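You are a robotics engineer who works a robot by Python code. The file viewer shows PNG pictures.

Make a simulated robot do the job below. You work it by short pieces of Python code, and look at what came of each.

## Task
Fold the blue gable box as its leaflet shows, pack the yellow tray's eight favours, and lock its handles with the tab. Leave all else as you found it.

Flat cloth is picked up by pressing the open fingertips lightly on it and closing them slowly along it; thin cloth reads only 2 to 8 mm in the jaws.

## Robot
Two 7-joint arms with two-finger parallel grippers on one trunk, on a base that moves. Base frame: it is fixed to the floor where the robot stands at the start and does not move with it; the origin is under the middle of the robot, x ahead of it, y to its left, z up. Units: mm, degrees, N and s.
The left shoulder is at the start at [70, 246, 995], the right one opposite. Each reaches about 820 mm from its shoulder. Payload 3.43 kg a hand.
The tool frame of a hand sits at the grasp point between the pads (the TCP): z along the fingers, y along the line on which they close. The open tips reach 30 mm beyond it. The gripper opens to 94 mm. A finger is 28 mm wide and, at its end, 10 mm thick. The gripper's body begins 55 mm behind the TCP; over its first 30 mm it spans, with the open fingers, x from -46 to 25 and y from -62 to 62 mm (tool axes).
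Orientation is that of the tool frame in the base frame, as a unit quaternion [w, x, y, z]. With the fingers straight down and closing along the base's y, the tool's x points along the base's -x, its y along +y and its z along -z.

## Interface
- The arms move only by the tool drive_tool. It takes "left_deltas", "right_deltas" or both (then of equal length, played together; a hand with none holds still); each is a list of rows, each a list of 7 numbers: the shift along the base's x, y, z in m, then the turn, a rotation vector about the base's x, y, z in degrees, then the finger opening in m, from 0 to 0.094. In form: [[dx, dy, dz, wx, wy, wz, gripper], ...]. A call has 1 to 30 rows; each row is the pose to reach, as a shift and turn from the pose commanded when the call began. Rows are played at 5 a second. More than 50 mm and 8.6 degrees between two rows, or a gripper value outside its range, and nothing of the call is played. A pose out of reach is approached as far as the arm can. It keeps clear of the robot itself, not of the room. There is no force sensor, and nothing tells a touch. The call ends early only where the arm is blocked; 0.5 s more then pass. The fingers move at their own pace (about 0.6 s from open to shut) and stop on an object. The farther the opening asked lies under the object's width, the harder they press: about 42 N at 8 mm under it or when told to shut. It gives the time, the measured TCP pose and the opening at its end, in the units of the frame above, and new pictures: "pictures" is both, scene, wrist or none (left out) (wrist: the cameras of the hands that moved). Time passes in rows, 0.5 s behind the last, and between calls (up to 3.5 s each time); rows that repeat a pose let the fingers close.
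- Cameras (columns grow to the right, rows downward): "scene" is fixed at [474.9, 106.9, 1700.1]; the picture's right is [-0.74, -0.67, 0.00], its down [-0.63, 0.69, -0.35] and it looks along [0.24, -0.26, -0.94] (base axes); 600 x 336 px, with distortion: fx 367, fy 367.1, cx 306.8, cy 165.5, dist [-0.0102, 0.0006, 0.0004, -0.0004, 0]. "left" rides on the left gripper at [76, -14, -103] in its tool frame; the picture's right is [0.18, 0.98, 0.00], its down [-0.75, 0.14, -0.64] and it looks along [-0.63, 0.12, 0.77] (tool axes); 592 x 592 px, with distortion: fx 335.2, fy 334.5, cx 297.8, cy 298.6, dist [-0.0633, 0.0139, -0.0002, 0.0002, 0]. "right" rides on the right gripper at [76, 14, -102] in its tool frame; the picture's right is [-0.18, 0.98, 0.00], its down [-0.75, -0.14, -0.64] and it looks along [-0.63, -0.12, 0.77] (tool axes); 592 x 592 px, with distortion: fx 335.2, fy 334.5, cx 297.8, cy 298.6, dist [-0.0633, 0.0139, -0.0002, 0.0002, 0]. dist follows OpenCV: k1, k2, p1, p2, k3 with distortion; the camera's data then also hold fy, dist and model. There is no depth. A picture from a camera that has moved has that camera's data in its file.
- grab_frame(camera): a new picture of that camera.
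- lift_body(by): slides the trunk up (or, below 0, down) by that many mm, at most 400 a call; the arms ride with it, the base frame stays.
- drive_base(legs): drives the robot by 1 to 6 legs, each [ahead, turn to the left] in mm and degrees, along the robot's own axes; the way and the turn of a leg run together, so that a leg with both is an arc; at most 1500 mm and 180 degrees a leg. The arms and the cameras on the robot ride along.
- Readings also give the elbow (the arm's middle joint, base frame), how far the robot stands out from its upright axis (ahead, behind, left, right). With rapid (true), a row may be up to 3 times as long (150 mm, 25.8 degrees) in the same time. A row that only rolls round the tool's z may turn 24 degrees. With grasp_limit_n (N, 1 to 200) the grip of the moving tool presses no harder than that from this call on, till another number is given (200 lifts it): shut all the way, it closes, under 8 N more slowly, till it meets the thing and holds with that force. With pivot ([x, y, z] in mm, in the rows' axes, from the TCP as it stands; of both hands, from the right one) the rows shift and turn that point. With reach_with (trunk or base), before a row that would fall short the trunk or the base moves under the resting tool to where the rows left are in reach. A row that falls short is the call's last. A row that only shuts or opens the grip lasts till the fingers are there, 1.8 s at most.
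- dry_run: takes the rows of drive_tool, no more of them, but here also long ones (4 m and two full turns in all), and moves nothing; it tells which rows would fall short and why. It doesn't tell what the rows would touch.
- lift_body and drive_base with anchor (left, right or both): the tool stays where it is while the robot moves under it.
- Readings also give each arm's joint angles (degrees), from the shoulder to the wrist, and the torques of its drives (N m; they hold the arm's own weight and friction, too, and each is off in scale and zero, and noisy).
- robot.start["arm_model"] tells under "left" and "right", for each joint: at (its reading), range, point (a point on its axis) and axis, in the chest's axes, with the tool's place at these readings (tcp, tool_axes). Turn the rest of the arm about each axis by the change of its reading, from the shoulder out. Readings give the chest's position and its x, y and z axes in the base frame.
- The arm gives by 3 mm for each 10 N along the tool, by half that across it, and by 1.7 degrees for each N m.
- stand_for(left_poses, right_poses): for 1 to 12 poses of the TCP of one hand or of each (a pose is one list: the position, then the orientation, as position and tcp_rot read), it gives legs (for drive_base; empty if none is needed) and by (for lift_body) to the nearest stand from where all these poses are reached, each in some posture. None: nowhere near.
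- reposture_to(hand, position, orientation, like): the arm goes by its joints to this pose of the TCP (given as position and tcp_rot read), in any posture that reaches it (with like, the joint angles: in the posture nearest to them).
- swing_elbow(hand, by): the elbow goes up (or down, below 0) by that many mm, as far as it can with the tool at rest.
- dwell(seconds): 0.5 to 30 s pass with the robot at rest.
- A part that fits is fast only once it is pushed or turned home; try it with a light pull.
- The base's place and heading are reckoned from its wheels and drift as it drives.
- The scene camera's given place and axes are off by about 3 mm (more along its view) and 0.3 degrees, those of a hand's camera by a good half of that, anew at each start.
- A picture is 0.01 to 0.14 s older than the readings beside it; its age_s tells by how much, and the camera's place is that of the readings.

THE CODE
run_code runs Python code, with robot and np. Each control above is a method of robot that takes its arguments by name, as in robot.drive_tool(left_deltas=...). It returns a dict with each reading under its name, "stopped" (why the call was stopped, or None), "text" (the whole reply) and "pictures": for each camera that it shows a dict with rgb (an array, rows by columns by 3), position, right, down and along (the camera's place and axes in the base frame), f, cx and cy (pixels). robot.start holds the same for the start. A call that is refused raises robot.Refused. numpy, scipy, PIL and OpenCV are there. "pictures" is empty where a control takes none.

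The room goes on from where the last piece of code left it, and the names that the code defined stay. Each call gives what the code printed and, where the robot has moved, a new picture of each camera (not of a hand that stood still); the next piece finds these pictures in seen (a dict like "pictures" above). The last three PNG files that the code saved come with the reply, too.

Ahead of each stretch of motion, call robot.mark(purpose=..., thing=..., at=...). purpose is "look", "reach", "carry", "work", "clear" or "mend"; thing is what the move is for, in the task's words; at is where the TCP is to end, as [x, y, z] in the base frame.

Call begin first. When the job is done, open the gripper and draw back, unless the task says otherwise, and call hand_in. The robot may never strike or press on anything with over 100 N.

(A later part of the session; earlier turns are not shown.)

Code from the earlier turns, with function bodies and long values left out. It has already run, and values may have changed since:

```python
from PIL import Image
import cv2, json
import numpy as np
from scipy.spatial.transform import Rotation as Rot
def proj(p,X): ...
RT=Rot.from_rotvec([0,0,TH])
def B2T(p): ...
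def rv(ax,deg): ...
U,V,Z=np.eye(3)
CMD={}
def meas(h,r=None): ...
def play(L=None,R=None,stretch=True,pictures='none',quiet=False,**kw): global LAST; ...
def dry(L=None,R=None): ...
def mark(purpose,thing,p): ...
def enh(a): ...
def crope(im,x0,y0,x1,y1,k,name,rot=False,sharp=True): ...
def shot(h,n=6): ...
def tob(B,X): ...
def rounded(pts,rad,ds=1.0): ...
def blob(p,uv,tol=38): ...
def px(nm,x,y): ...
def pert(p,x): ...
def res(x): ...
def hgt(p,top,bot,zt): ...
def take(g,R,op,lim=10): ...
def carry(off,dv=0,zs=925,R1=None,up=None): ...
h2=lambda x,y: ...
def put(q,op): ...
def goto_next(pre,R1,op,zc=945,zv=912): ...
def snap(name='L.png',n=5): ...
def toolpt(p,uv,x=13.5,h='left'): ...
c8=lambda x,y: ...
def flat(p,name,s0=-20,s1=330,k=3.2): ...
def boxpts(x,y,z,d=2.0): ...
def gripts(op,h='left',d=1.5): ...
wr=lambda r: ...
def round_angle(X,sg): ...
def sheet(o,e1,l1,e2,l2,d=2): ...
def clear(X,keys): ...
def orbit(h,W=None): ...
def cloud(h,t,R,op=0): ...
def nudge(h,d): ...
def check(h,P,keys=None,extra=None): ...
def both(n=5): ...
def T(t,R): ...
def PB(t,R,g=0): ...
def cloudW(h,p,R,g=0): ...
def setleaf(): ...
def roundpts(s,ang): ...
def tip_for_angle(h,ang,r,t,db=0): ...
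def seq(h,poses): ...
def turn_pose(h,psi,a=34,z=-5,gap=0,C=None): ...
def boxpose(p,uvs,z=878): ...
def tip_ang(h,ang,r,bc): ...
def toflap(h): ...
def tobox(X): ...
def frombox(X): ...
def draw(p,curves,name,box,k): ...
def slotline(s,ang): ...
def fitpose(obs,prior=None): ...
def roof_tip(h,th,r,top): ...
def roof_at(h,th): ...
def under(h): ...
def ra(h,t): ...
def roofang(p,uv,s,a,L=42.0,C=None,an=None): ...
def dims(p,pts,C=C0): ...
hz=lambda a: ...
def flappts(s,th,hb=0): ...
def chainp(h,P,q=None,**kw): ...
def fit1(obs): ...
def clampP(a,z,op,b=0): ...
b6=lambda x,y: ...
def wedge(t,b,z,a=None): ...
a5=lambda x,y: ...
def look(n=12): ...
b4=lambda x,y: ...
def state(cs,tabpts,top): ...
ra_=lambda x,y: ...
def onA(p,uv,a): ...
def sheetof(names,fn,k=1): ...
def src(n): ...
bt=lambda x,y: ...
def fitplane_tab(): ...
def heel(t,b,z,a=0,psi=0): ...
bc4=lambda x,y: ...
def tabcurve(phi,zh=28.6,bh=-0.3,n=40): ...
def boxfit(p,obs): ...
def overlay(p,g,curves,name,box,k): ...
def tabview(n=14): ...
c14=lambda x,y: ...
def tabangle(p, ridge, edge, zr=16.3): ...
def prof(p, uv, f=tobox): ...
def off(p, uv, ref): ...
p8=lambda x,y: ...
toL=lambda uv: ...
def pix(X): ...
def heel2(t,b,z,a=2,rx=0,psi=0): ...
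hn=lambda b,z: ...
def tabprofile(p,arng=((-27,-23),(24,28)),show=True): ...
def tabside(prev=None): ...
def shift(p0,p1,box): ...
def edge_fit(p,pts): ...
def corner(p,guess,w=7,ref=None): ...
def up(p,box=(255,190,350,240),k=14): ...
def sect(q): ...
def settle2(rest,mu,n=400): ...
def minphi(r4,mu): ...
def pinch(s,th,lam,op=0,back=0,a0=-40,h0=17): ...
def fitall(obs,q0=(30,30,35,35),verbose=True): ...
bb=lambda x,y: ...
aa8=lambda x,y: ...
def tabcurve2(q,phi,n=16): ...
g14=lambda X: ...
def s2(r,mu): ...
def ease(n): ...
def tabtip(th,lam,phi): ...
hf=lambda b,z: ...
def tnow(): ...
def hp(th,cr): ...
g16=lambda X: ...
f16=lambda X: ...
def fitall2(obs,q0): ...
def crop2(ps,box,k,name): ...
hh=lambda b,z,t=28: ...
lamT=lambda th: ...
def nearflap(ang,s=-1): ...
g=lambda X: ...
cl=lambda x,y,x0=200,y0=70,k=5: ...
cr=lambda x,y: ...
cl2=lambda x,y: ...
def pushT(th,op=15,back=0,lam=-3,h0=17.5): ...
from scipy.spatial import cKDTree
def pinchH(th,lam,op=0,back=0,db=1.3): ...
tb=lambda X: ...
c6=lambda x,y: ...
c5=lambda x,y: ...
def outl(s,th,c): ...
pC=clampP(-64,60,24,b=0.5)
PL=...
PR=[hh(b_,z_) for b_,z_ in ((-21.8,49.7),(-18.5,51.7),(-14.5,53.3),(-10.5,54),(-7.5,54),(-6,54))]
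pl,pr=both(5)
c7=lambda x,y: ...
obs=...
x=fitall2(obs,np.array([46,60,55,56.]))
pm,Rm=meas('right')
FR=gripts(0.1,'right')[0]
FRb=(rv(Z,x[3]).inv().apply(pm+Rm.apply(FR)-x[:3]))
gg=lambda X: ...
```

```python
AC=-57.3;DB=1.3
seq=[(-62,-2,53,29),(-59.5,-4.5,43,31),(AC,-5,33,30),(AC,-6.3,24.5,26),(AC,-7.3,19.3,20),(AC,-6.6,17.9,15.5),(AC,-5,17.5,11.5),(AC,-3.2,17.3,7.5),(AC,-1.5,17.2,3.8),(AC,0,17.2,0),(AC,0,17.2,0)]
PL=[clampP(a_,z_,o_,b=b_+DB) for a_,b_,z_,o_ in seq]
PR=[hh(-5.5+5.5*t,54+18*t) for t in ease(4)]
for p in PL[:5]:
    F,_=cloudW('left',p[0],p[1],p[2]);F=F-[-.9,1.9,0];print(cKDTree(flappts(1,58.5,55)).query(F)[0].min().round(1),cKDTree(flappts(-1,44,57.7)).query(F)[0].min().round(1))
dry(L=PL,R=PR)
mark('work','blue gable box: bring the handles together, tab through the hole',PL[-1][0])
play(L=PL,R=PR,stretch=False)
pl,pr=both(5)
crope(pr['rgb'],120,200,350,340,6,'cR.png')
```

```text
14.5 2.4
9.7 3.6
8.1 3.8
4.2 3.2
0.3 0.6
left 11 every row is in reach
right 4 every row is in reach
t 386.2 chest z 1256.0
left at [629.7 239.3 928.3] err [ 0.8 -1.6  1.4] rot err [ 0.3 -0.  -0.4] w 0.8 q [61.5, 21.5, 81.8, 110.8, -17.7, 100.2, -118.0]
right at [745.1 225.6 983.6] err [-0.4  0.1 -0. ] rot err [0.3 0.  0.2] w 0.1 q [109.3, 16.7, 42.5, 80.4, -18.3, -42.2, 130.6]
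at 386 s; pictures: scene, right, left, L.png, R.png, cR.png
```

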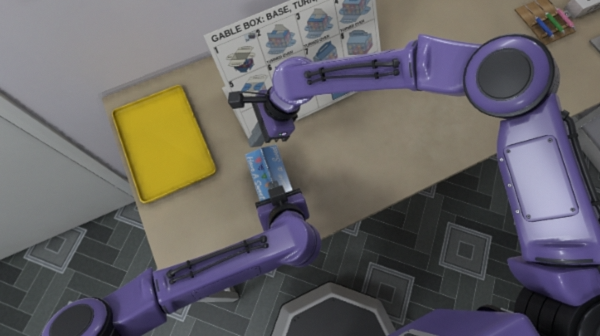

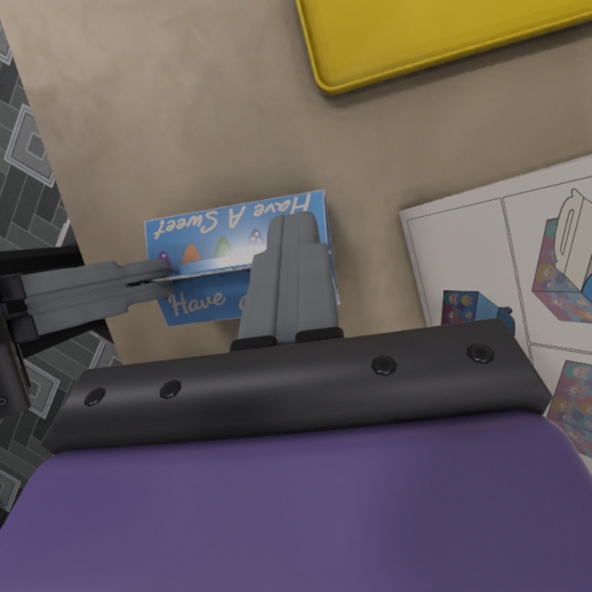

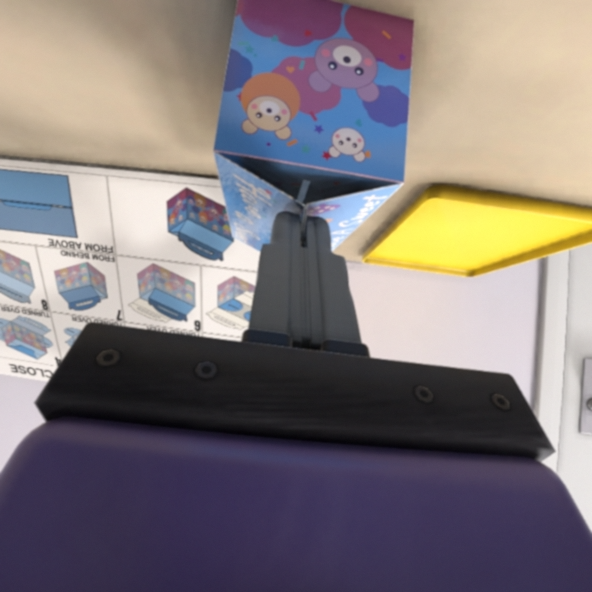

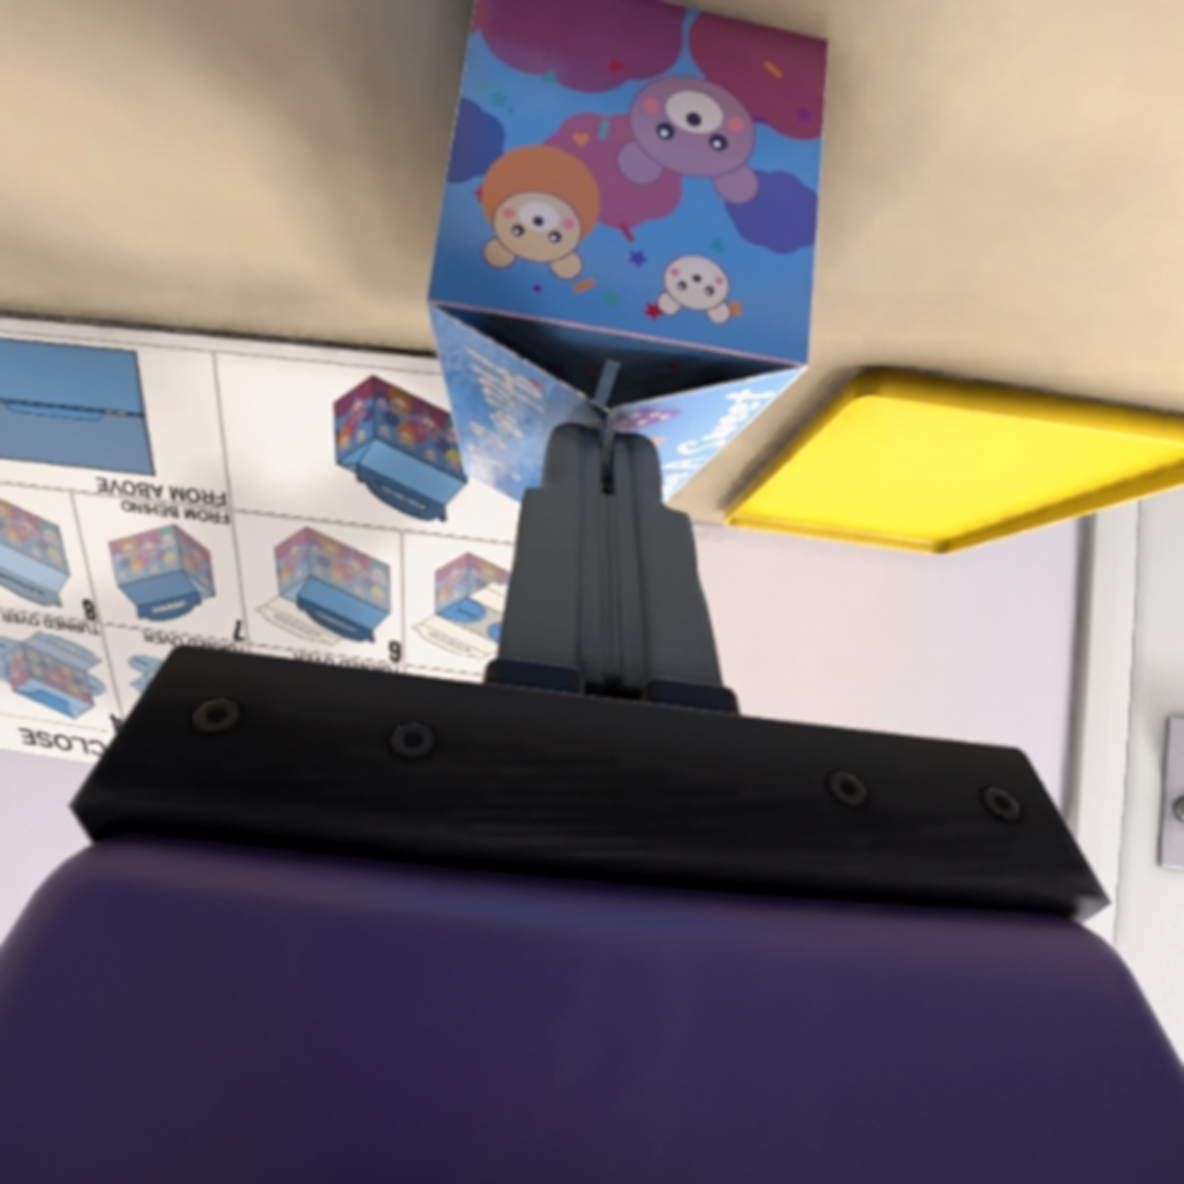

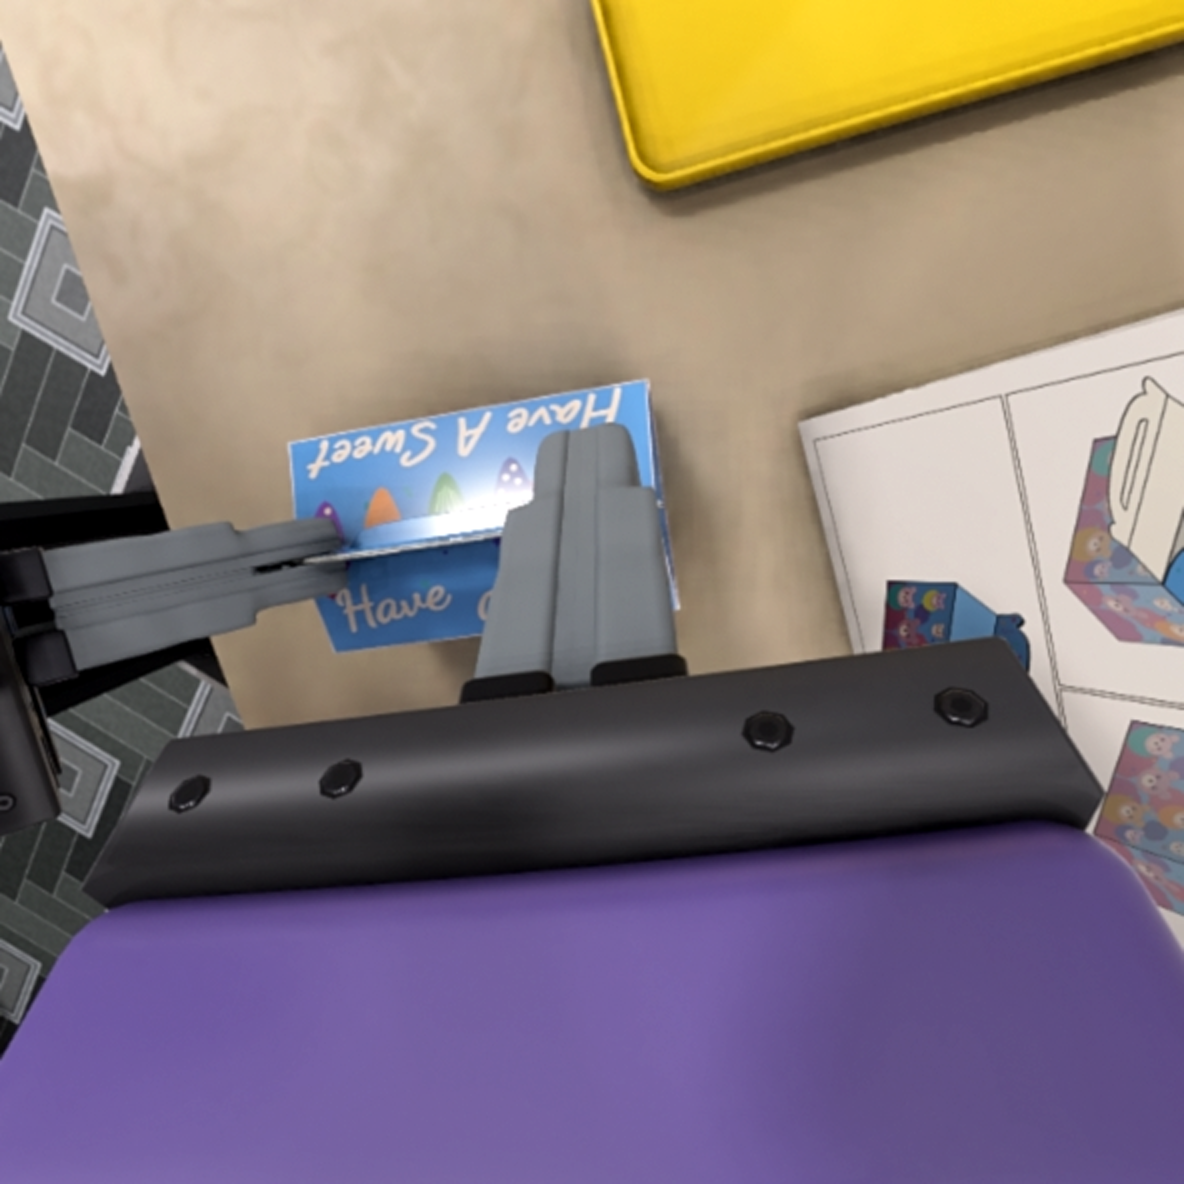

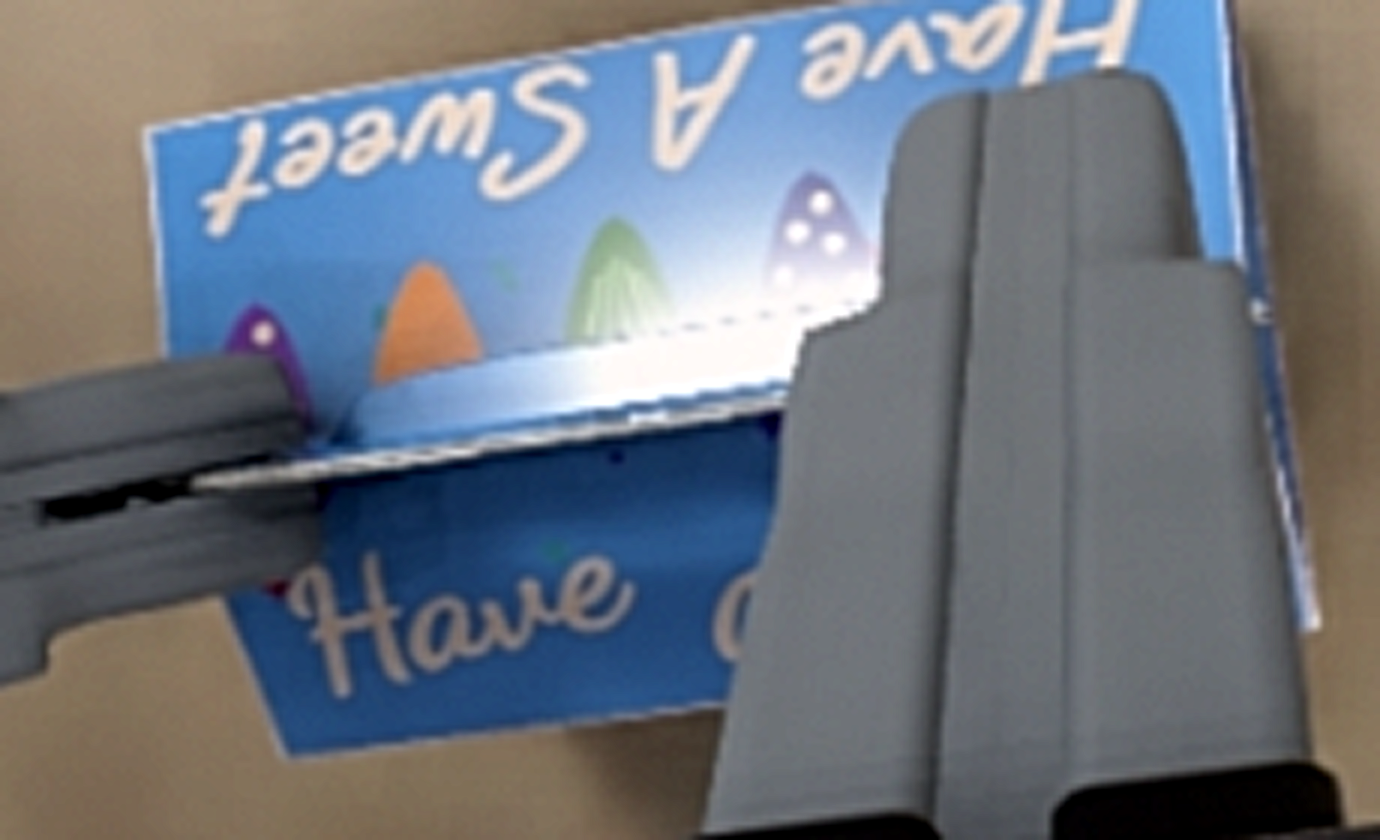

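```python
prC,plC=pr,pl
seq=[(17.3,4),(18.2,4),(19.2,4),(20,7.2),(21,7.2),(22.2,7.2),(23.2,10.4),(24.2,10.4),(25.2,10.4),(26,13.6)]
PL=[clampP(AC,z_,o_,b=DB) for z_,o_ in seq]
mark('clear','blue gable box: handles',PL[-1][0])
play(L=PL)
pl,pr=both(5)
crope(pr['rgb'],120,200,350,340,6,'cR.png')
```

```text
t 388.5 chest z 1256.0
left at [630.1 239.  936.8] err [ 1.1 -1.9  1.1] rot err [ 0.2  0.2 -0.4] w 13.6 q [62.6, 21.7, 82.0, 111.7, -16.9, 101.1, -118.5]
at 388 s; pictures: scene, left, L.png, R.png, cR.png
```

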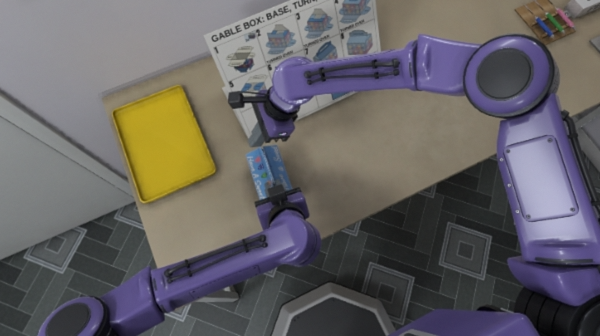

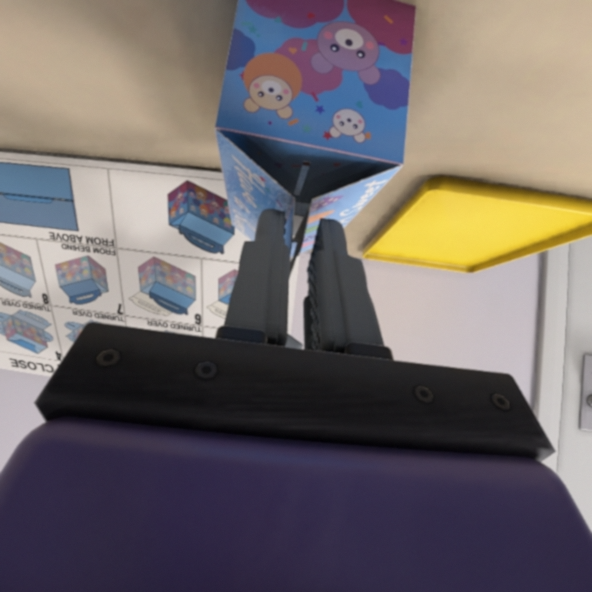

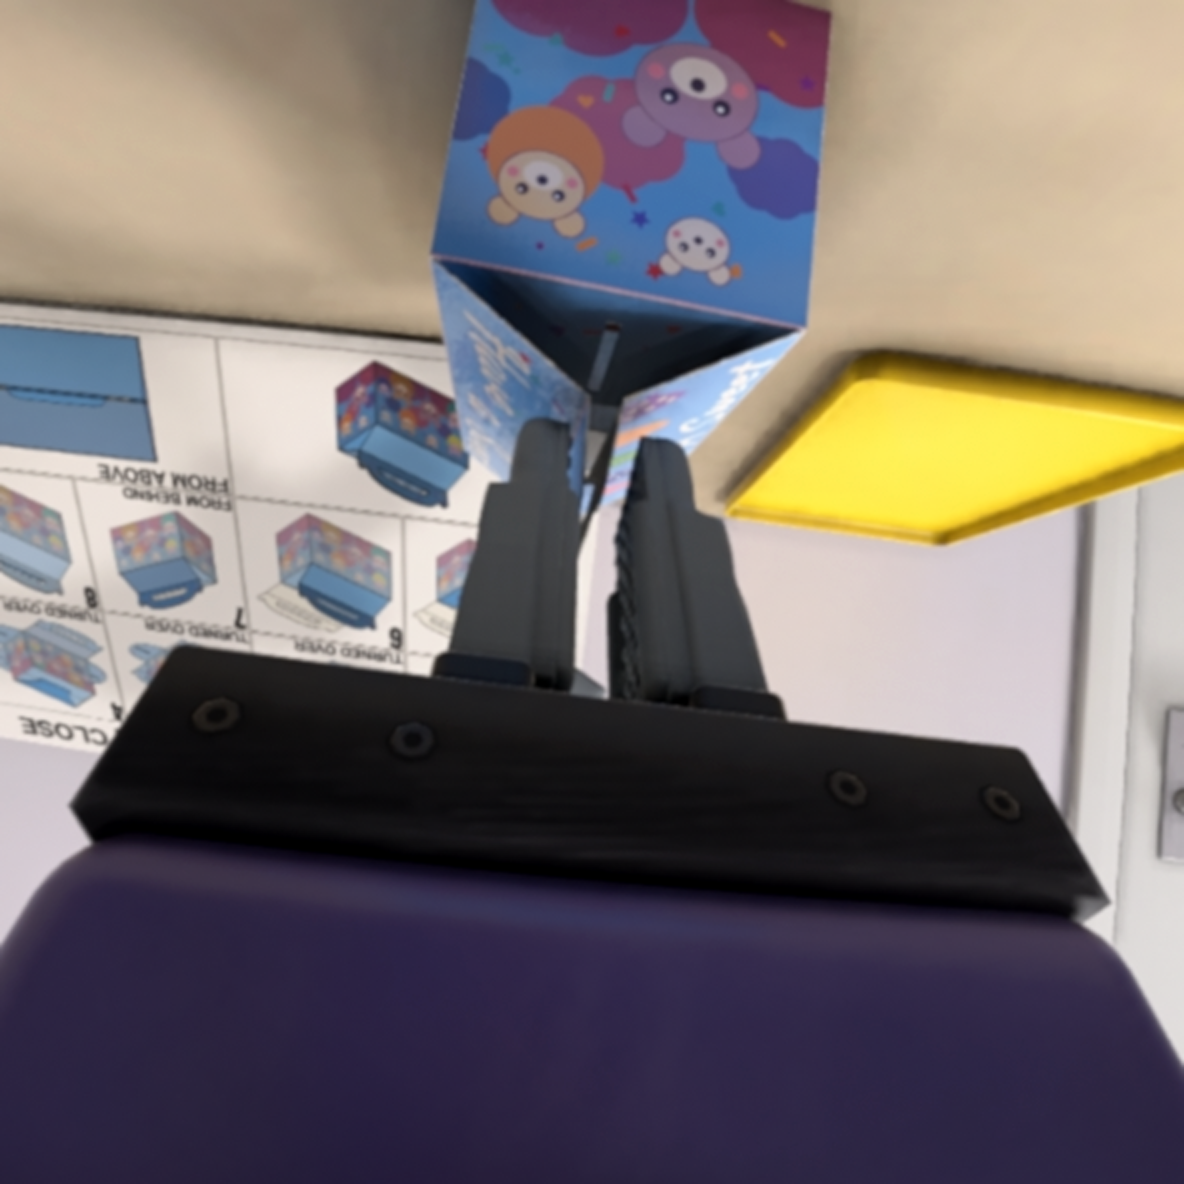

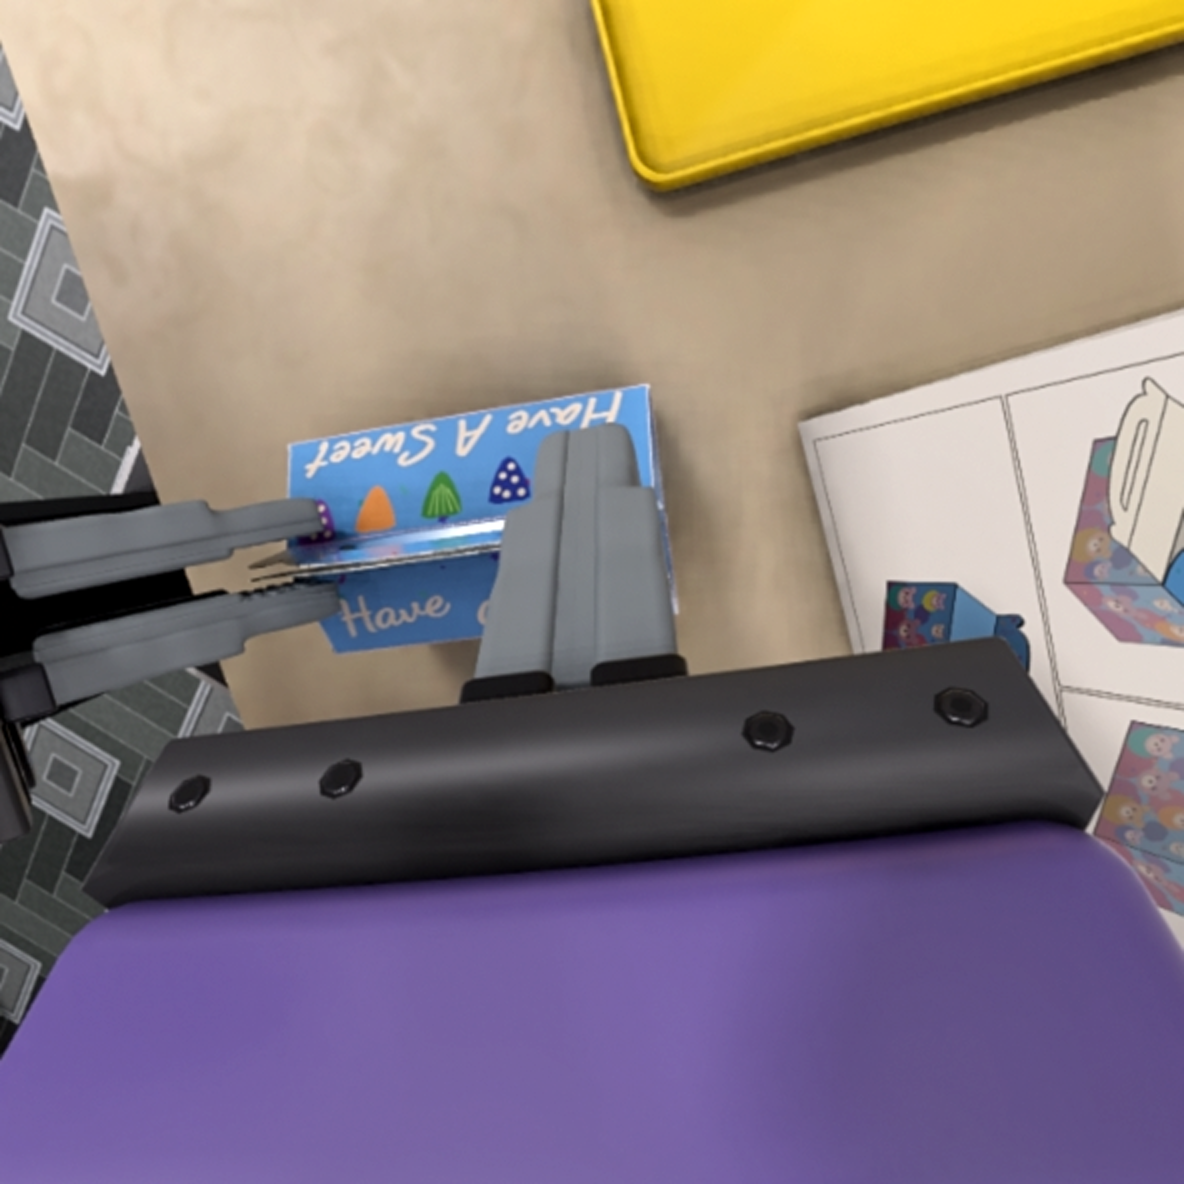

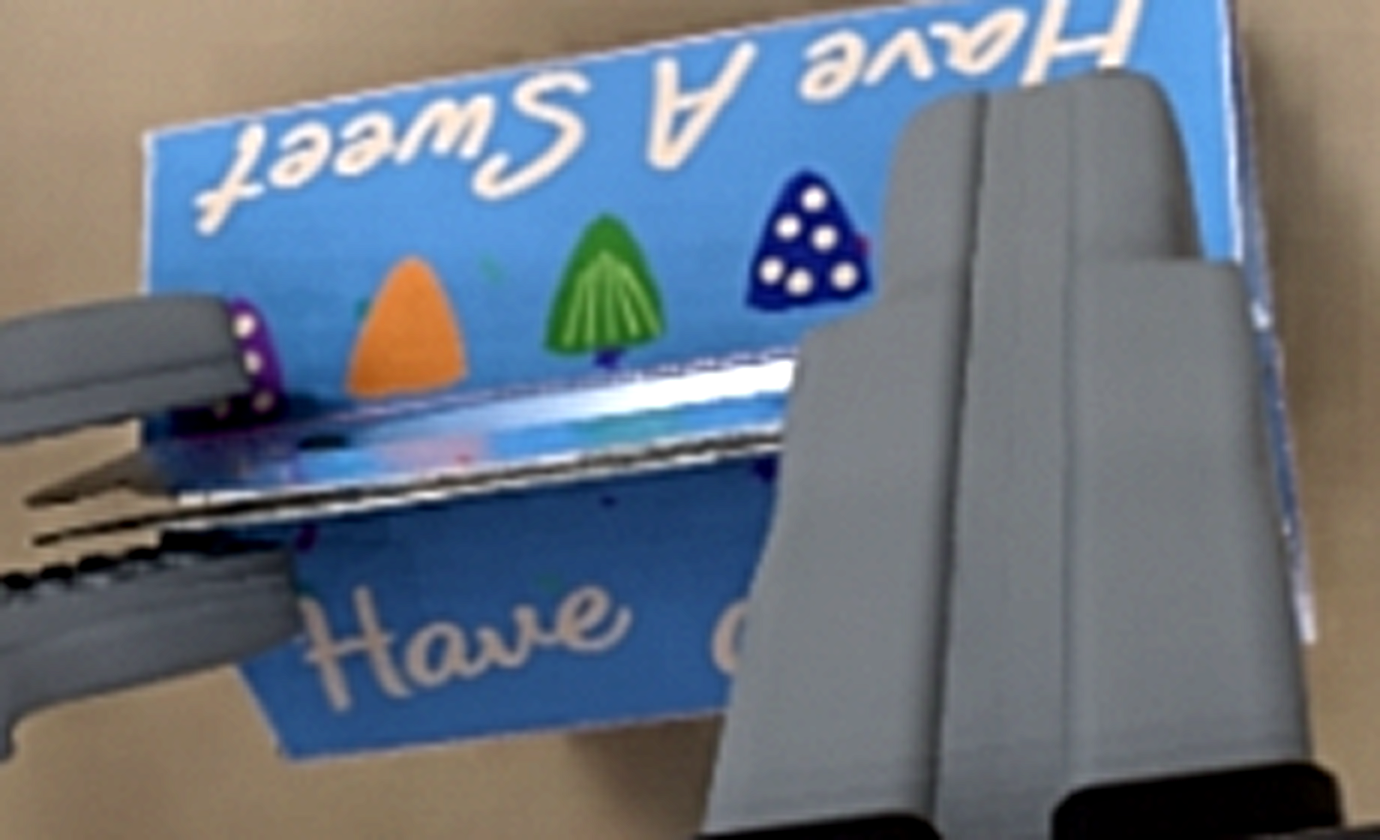

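```python
crope(pl['rgb'],260,170,340,290,12,'cL.png')
crope(pr['rgb'],120,240,260,305,10,'cR.png')
obs=[(pl,('h',-1,-60.7,0),h2(590,398)),(pl,('box',-63.6,38.75,0),h2(807,327)),(pl,('box',-63.6,-38.75,0),h2(432,253)),(pl,('h',1,-60.7,0),h2(622,397)),(pl,('box',63.6,-38.75,0),h2(468,452)),
(pr,('box',63.6,38.75,0),h2(650,383)),(pr,('box',-63.6,38.75,0),h2(288,444)),(pr,('box',63.6,-38.75,0),h2(679,613)),(pr,('box',-63.6,-38.75,0),h2(335,653))]
x=fitall2(obs,np.array([58,59,55,55.]))
```

```text
box [696.  232.4 881.3  -5.7] roll,pitch [ 0.7 -0.8] roofs [56.8 59.3] creases [55. 55.] sd [ 0.4  0.4 60.  60.   0.3  0.3] cams [0.9, 0.2, 0.5, -0.0, -0.0, -0.0, -0.9, -0.2, -0.7, -0.1, 0.1, 0.1] max 1.3
at 388 s; pictures: cL.png, cR.png
```

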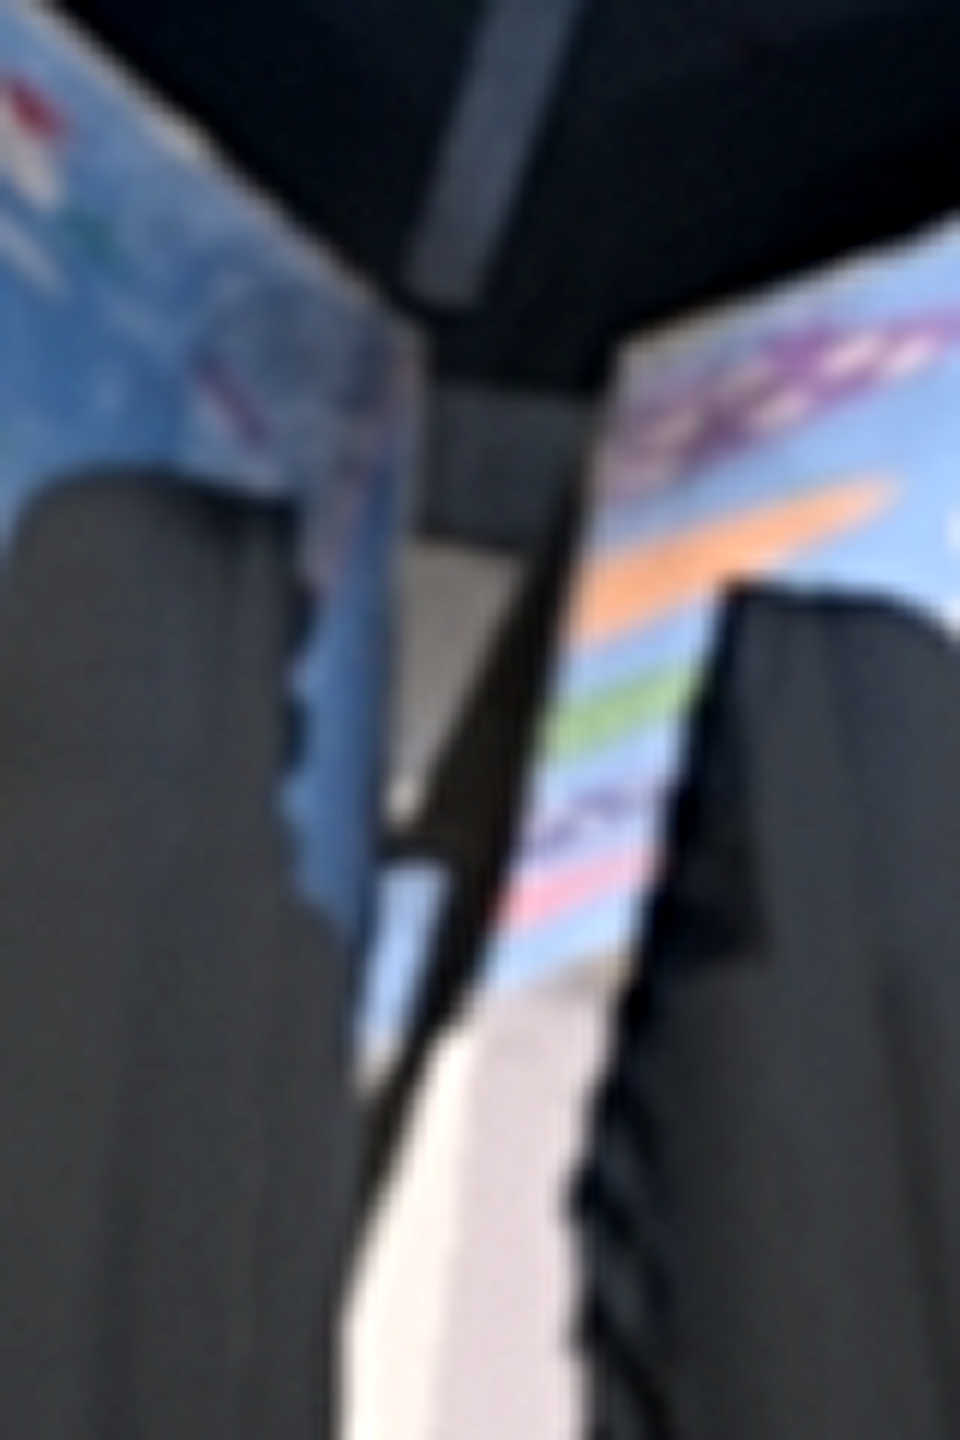

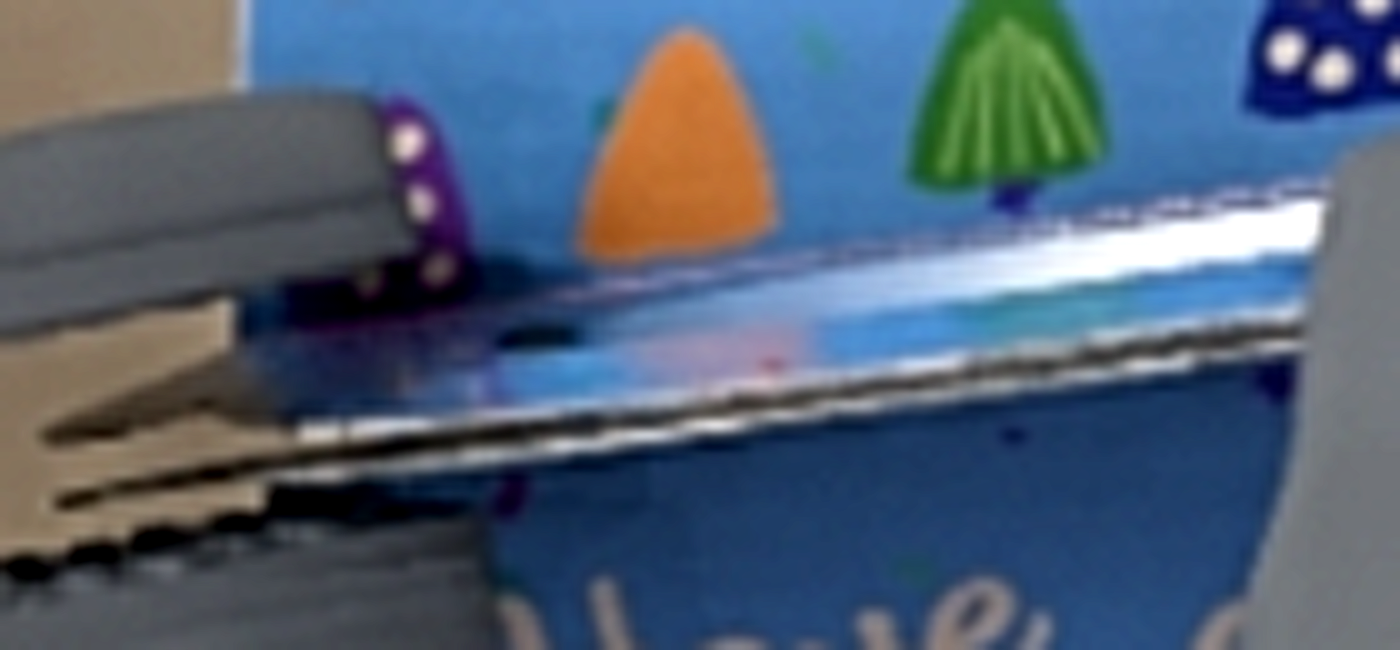

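```python
pl1,pr1=shot('left',10),shot('right',10)
LAST=robot.dwell(seconds=10)
pl2,pr2=shot('left',10),shot('right',10)
print(LAST['time_s'])
print('box wall',shift(pl1,pl2,(240,60,380,120)),'tab roof',shift(pl1,pl2,(240,160,290,200)),'hole roof',shift(pl1,pl2,(315,180,375,212)))
print('tab ridge',shift(pl1,pl2,(284,188,298,210)),'hole ridge',shift(pl1,pl2,(304,190,325,212)))
crop2([pr1,pr2],(120,245,260,300),10,'cR.png')
Image.fromarray(np.hstack([cv2.resize(enh(p['rgb'][170:290,265:335]),None,fx=10,fy=10,interpolation=cv2.INTER_CUBIC) for p in (pl1,pl2)])).save('cL.png')
```

```text
398.5
box wall [-0.2 -0.5] tab roof [-0.1 -0.2] hole roof [-0.2 -0.4]
tab ridge [-0.3 -0.2] hole ridge [ 0.1 -0.5]
at 398 s; pictures: scene, cR.png, cL.png
```

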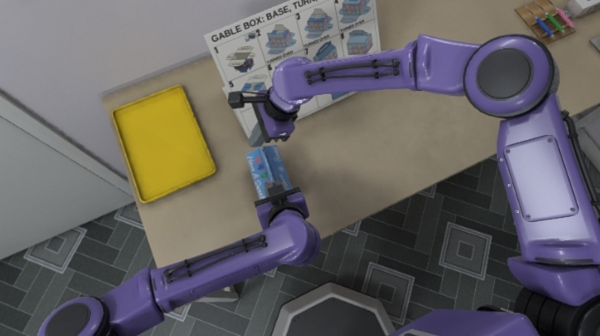

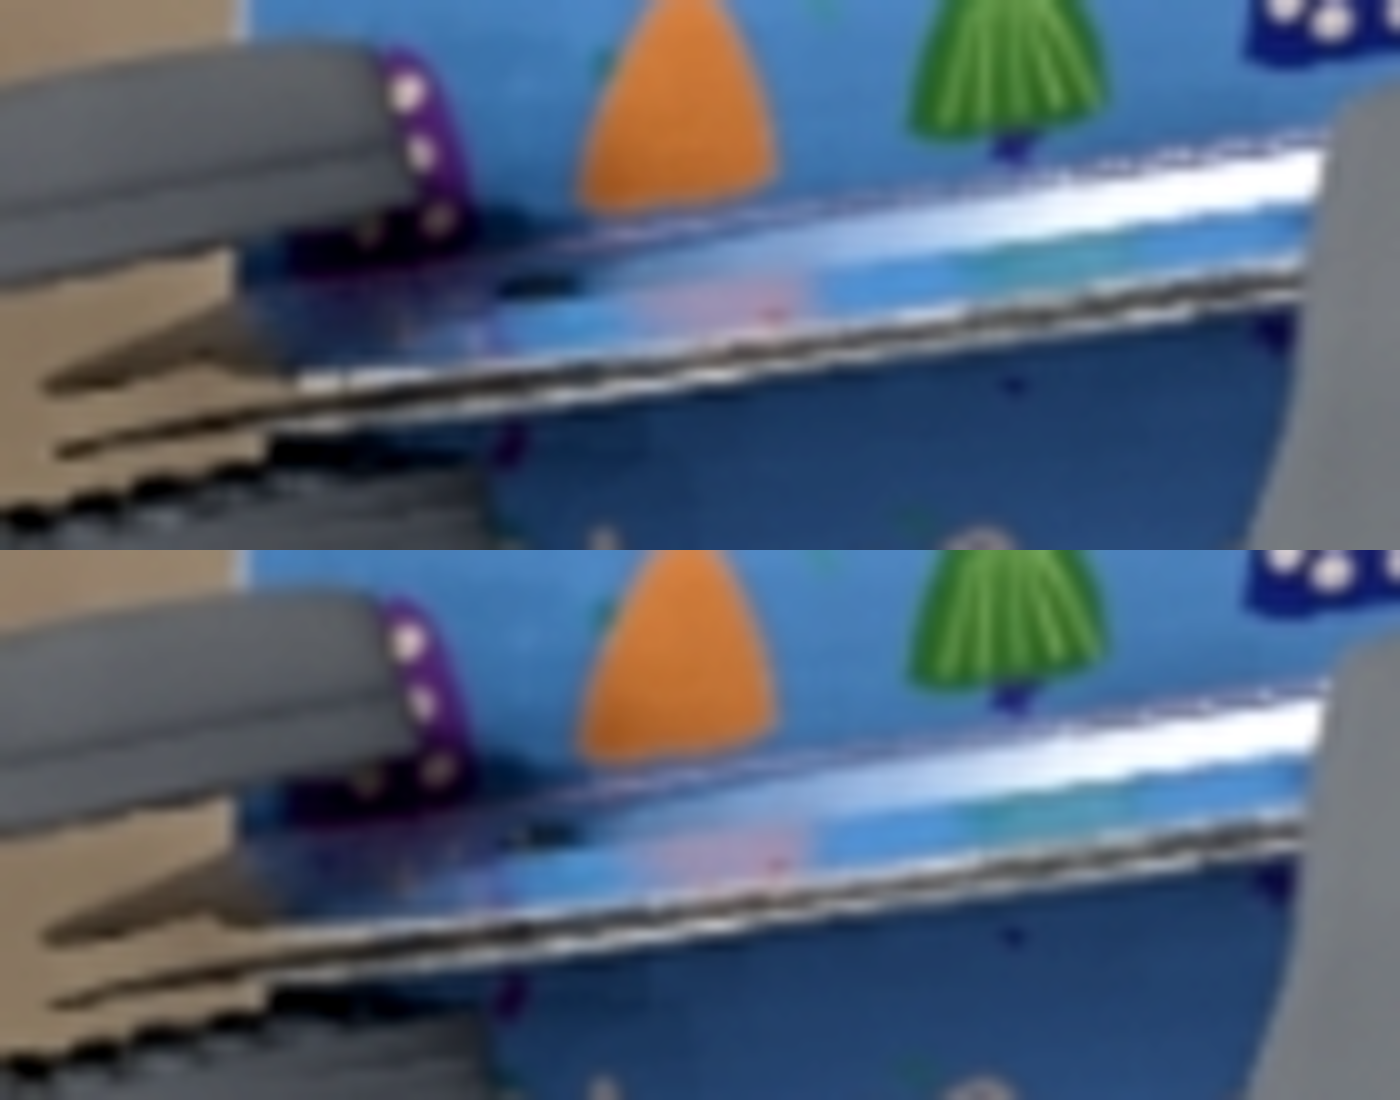

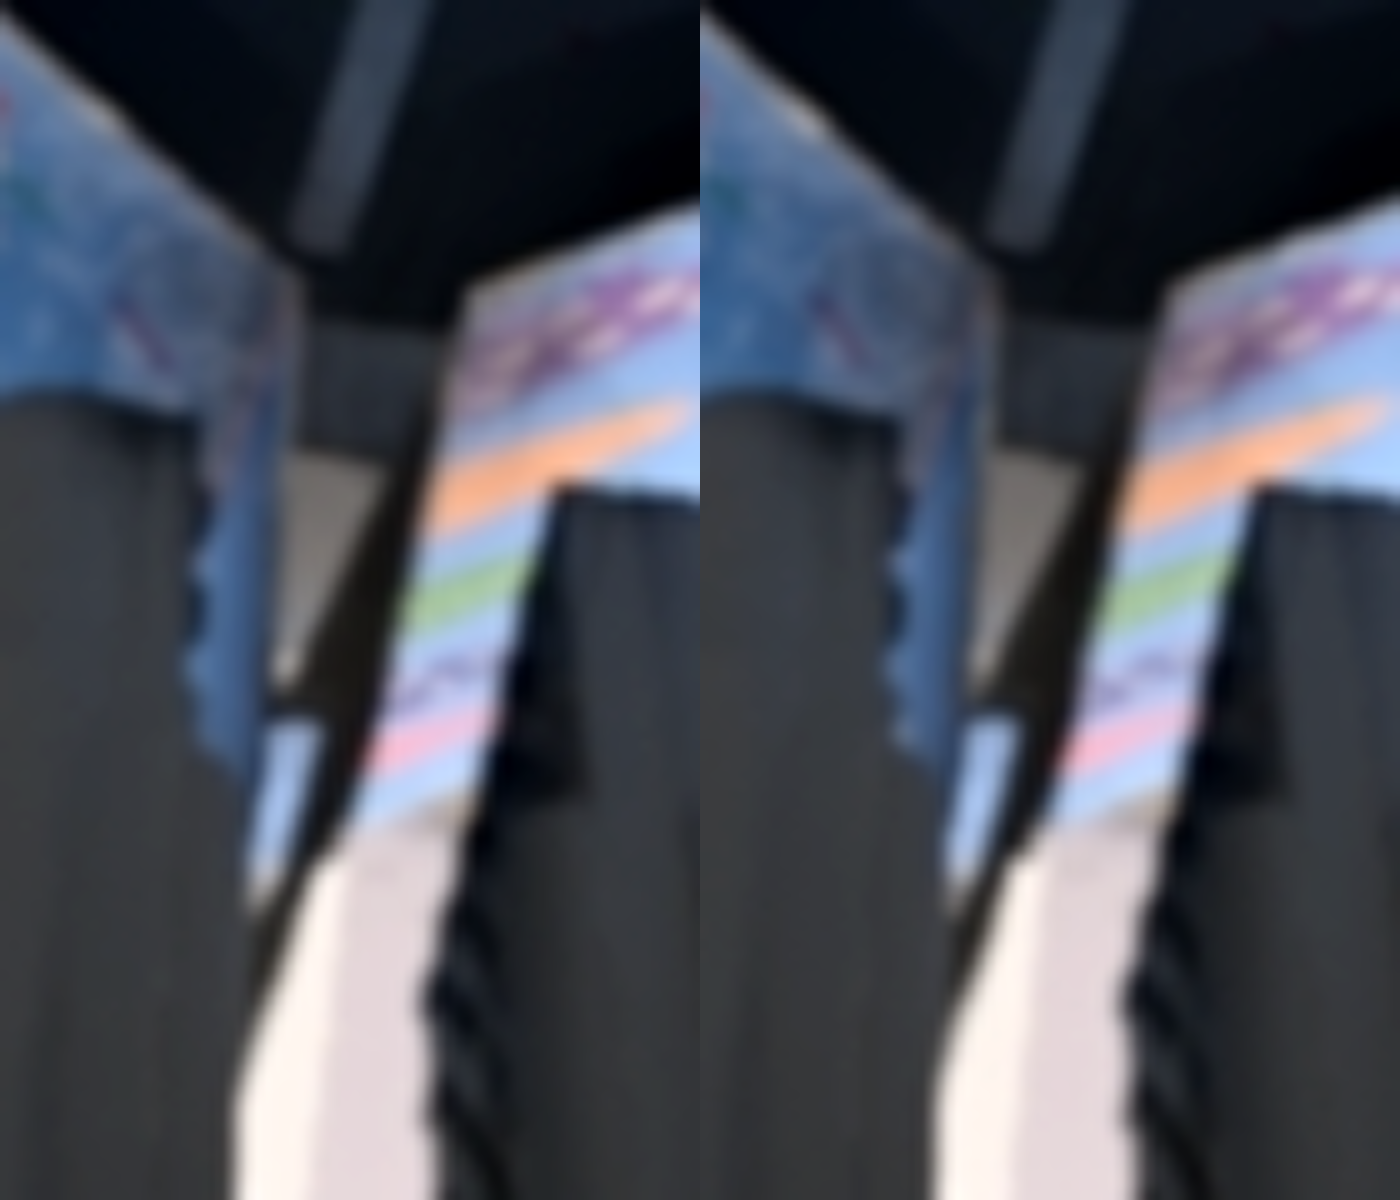

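```python
Q=rv(Z,x[3]);cam=Q.inv().apply(B2T(pr2['position'])-x[:3]);print('cam',cam.round(1))
# rectified top view at the height of the tab, for the clamped and the free state
def topview(p,z,arng=(-66,30),brng=(-12,14),k=14,gam=1.):
    As=np.arange(arng[0],arng[1],1/k);Bs=np.arange(brng[1],brng[0],-1/k);G_=np.array(np.meshgrid(As,Bs))
    X=x[:3]+Q.apply(np.c_[G_[0].ravel(),G_[1].ravel(),np.full(G_[0].size,z)])
    uv=proj(p,RT.apply(X)).astype(np.float32).reshape(len(Bs),len(As),2)
    o=np.ascontiguousarray(cv2.remap(p['rgb'].astype(np.float32),uv[...,0],uv[...,1],cv2.INTER_CUBIC));o=cv2.addWeighted(o,1.7,cv2.GaussianBlur(o,(0,0),k*.6),-.7,0)
    o=np.clip(o/np.percentile(o,99.5),0,1)**gam*255;o=np.ascontiguousarray(o.astype(np.uint8))
    for b_ in range(brng[0]+2,brng[1],2):
        y=int((brng[1]-b_)*k)
        for x0 in (0,420,900): cv2.line(o,(x0,y),(x0+14,y),(255,255,0),1)
        cv2.putText(o,str(b_),(18,y+4),0,.4,(255,255,0),1)
    return o
Image.fromarray(np.vstack([topview(prC,27),topview(pr2,31.5),topview(pr2,21.7)])).save('tv.png')
```

```text
cam [ 64.6  16.7 227.1]
at 398 s; pictures: tv.png
```

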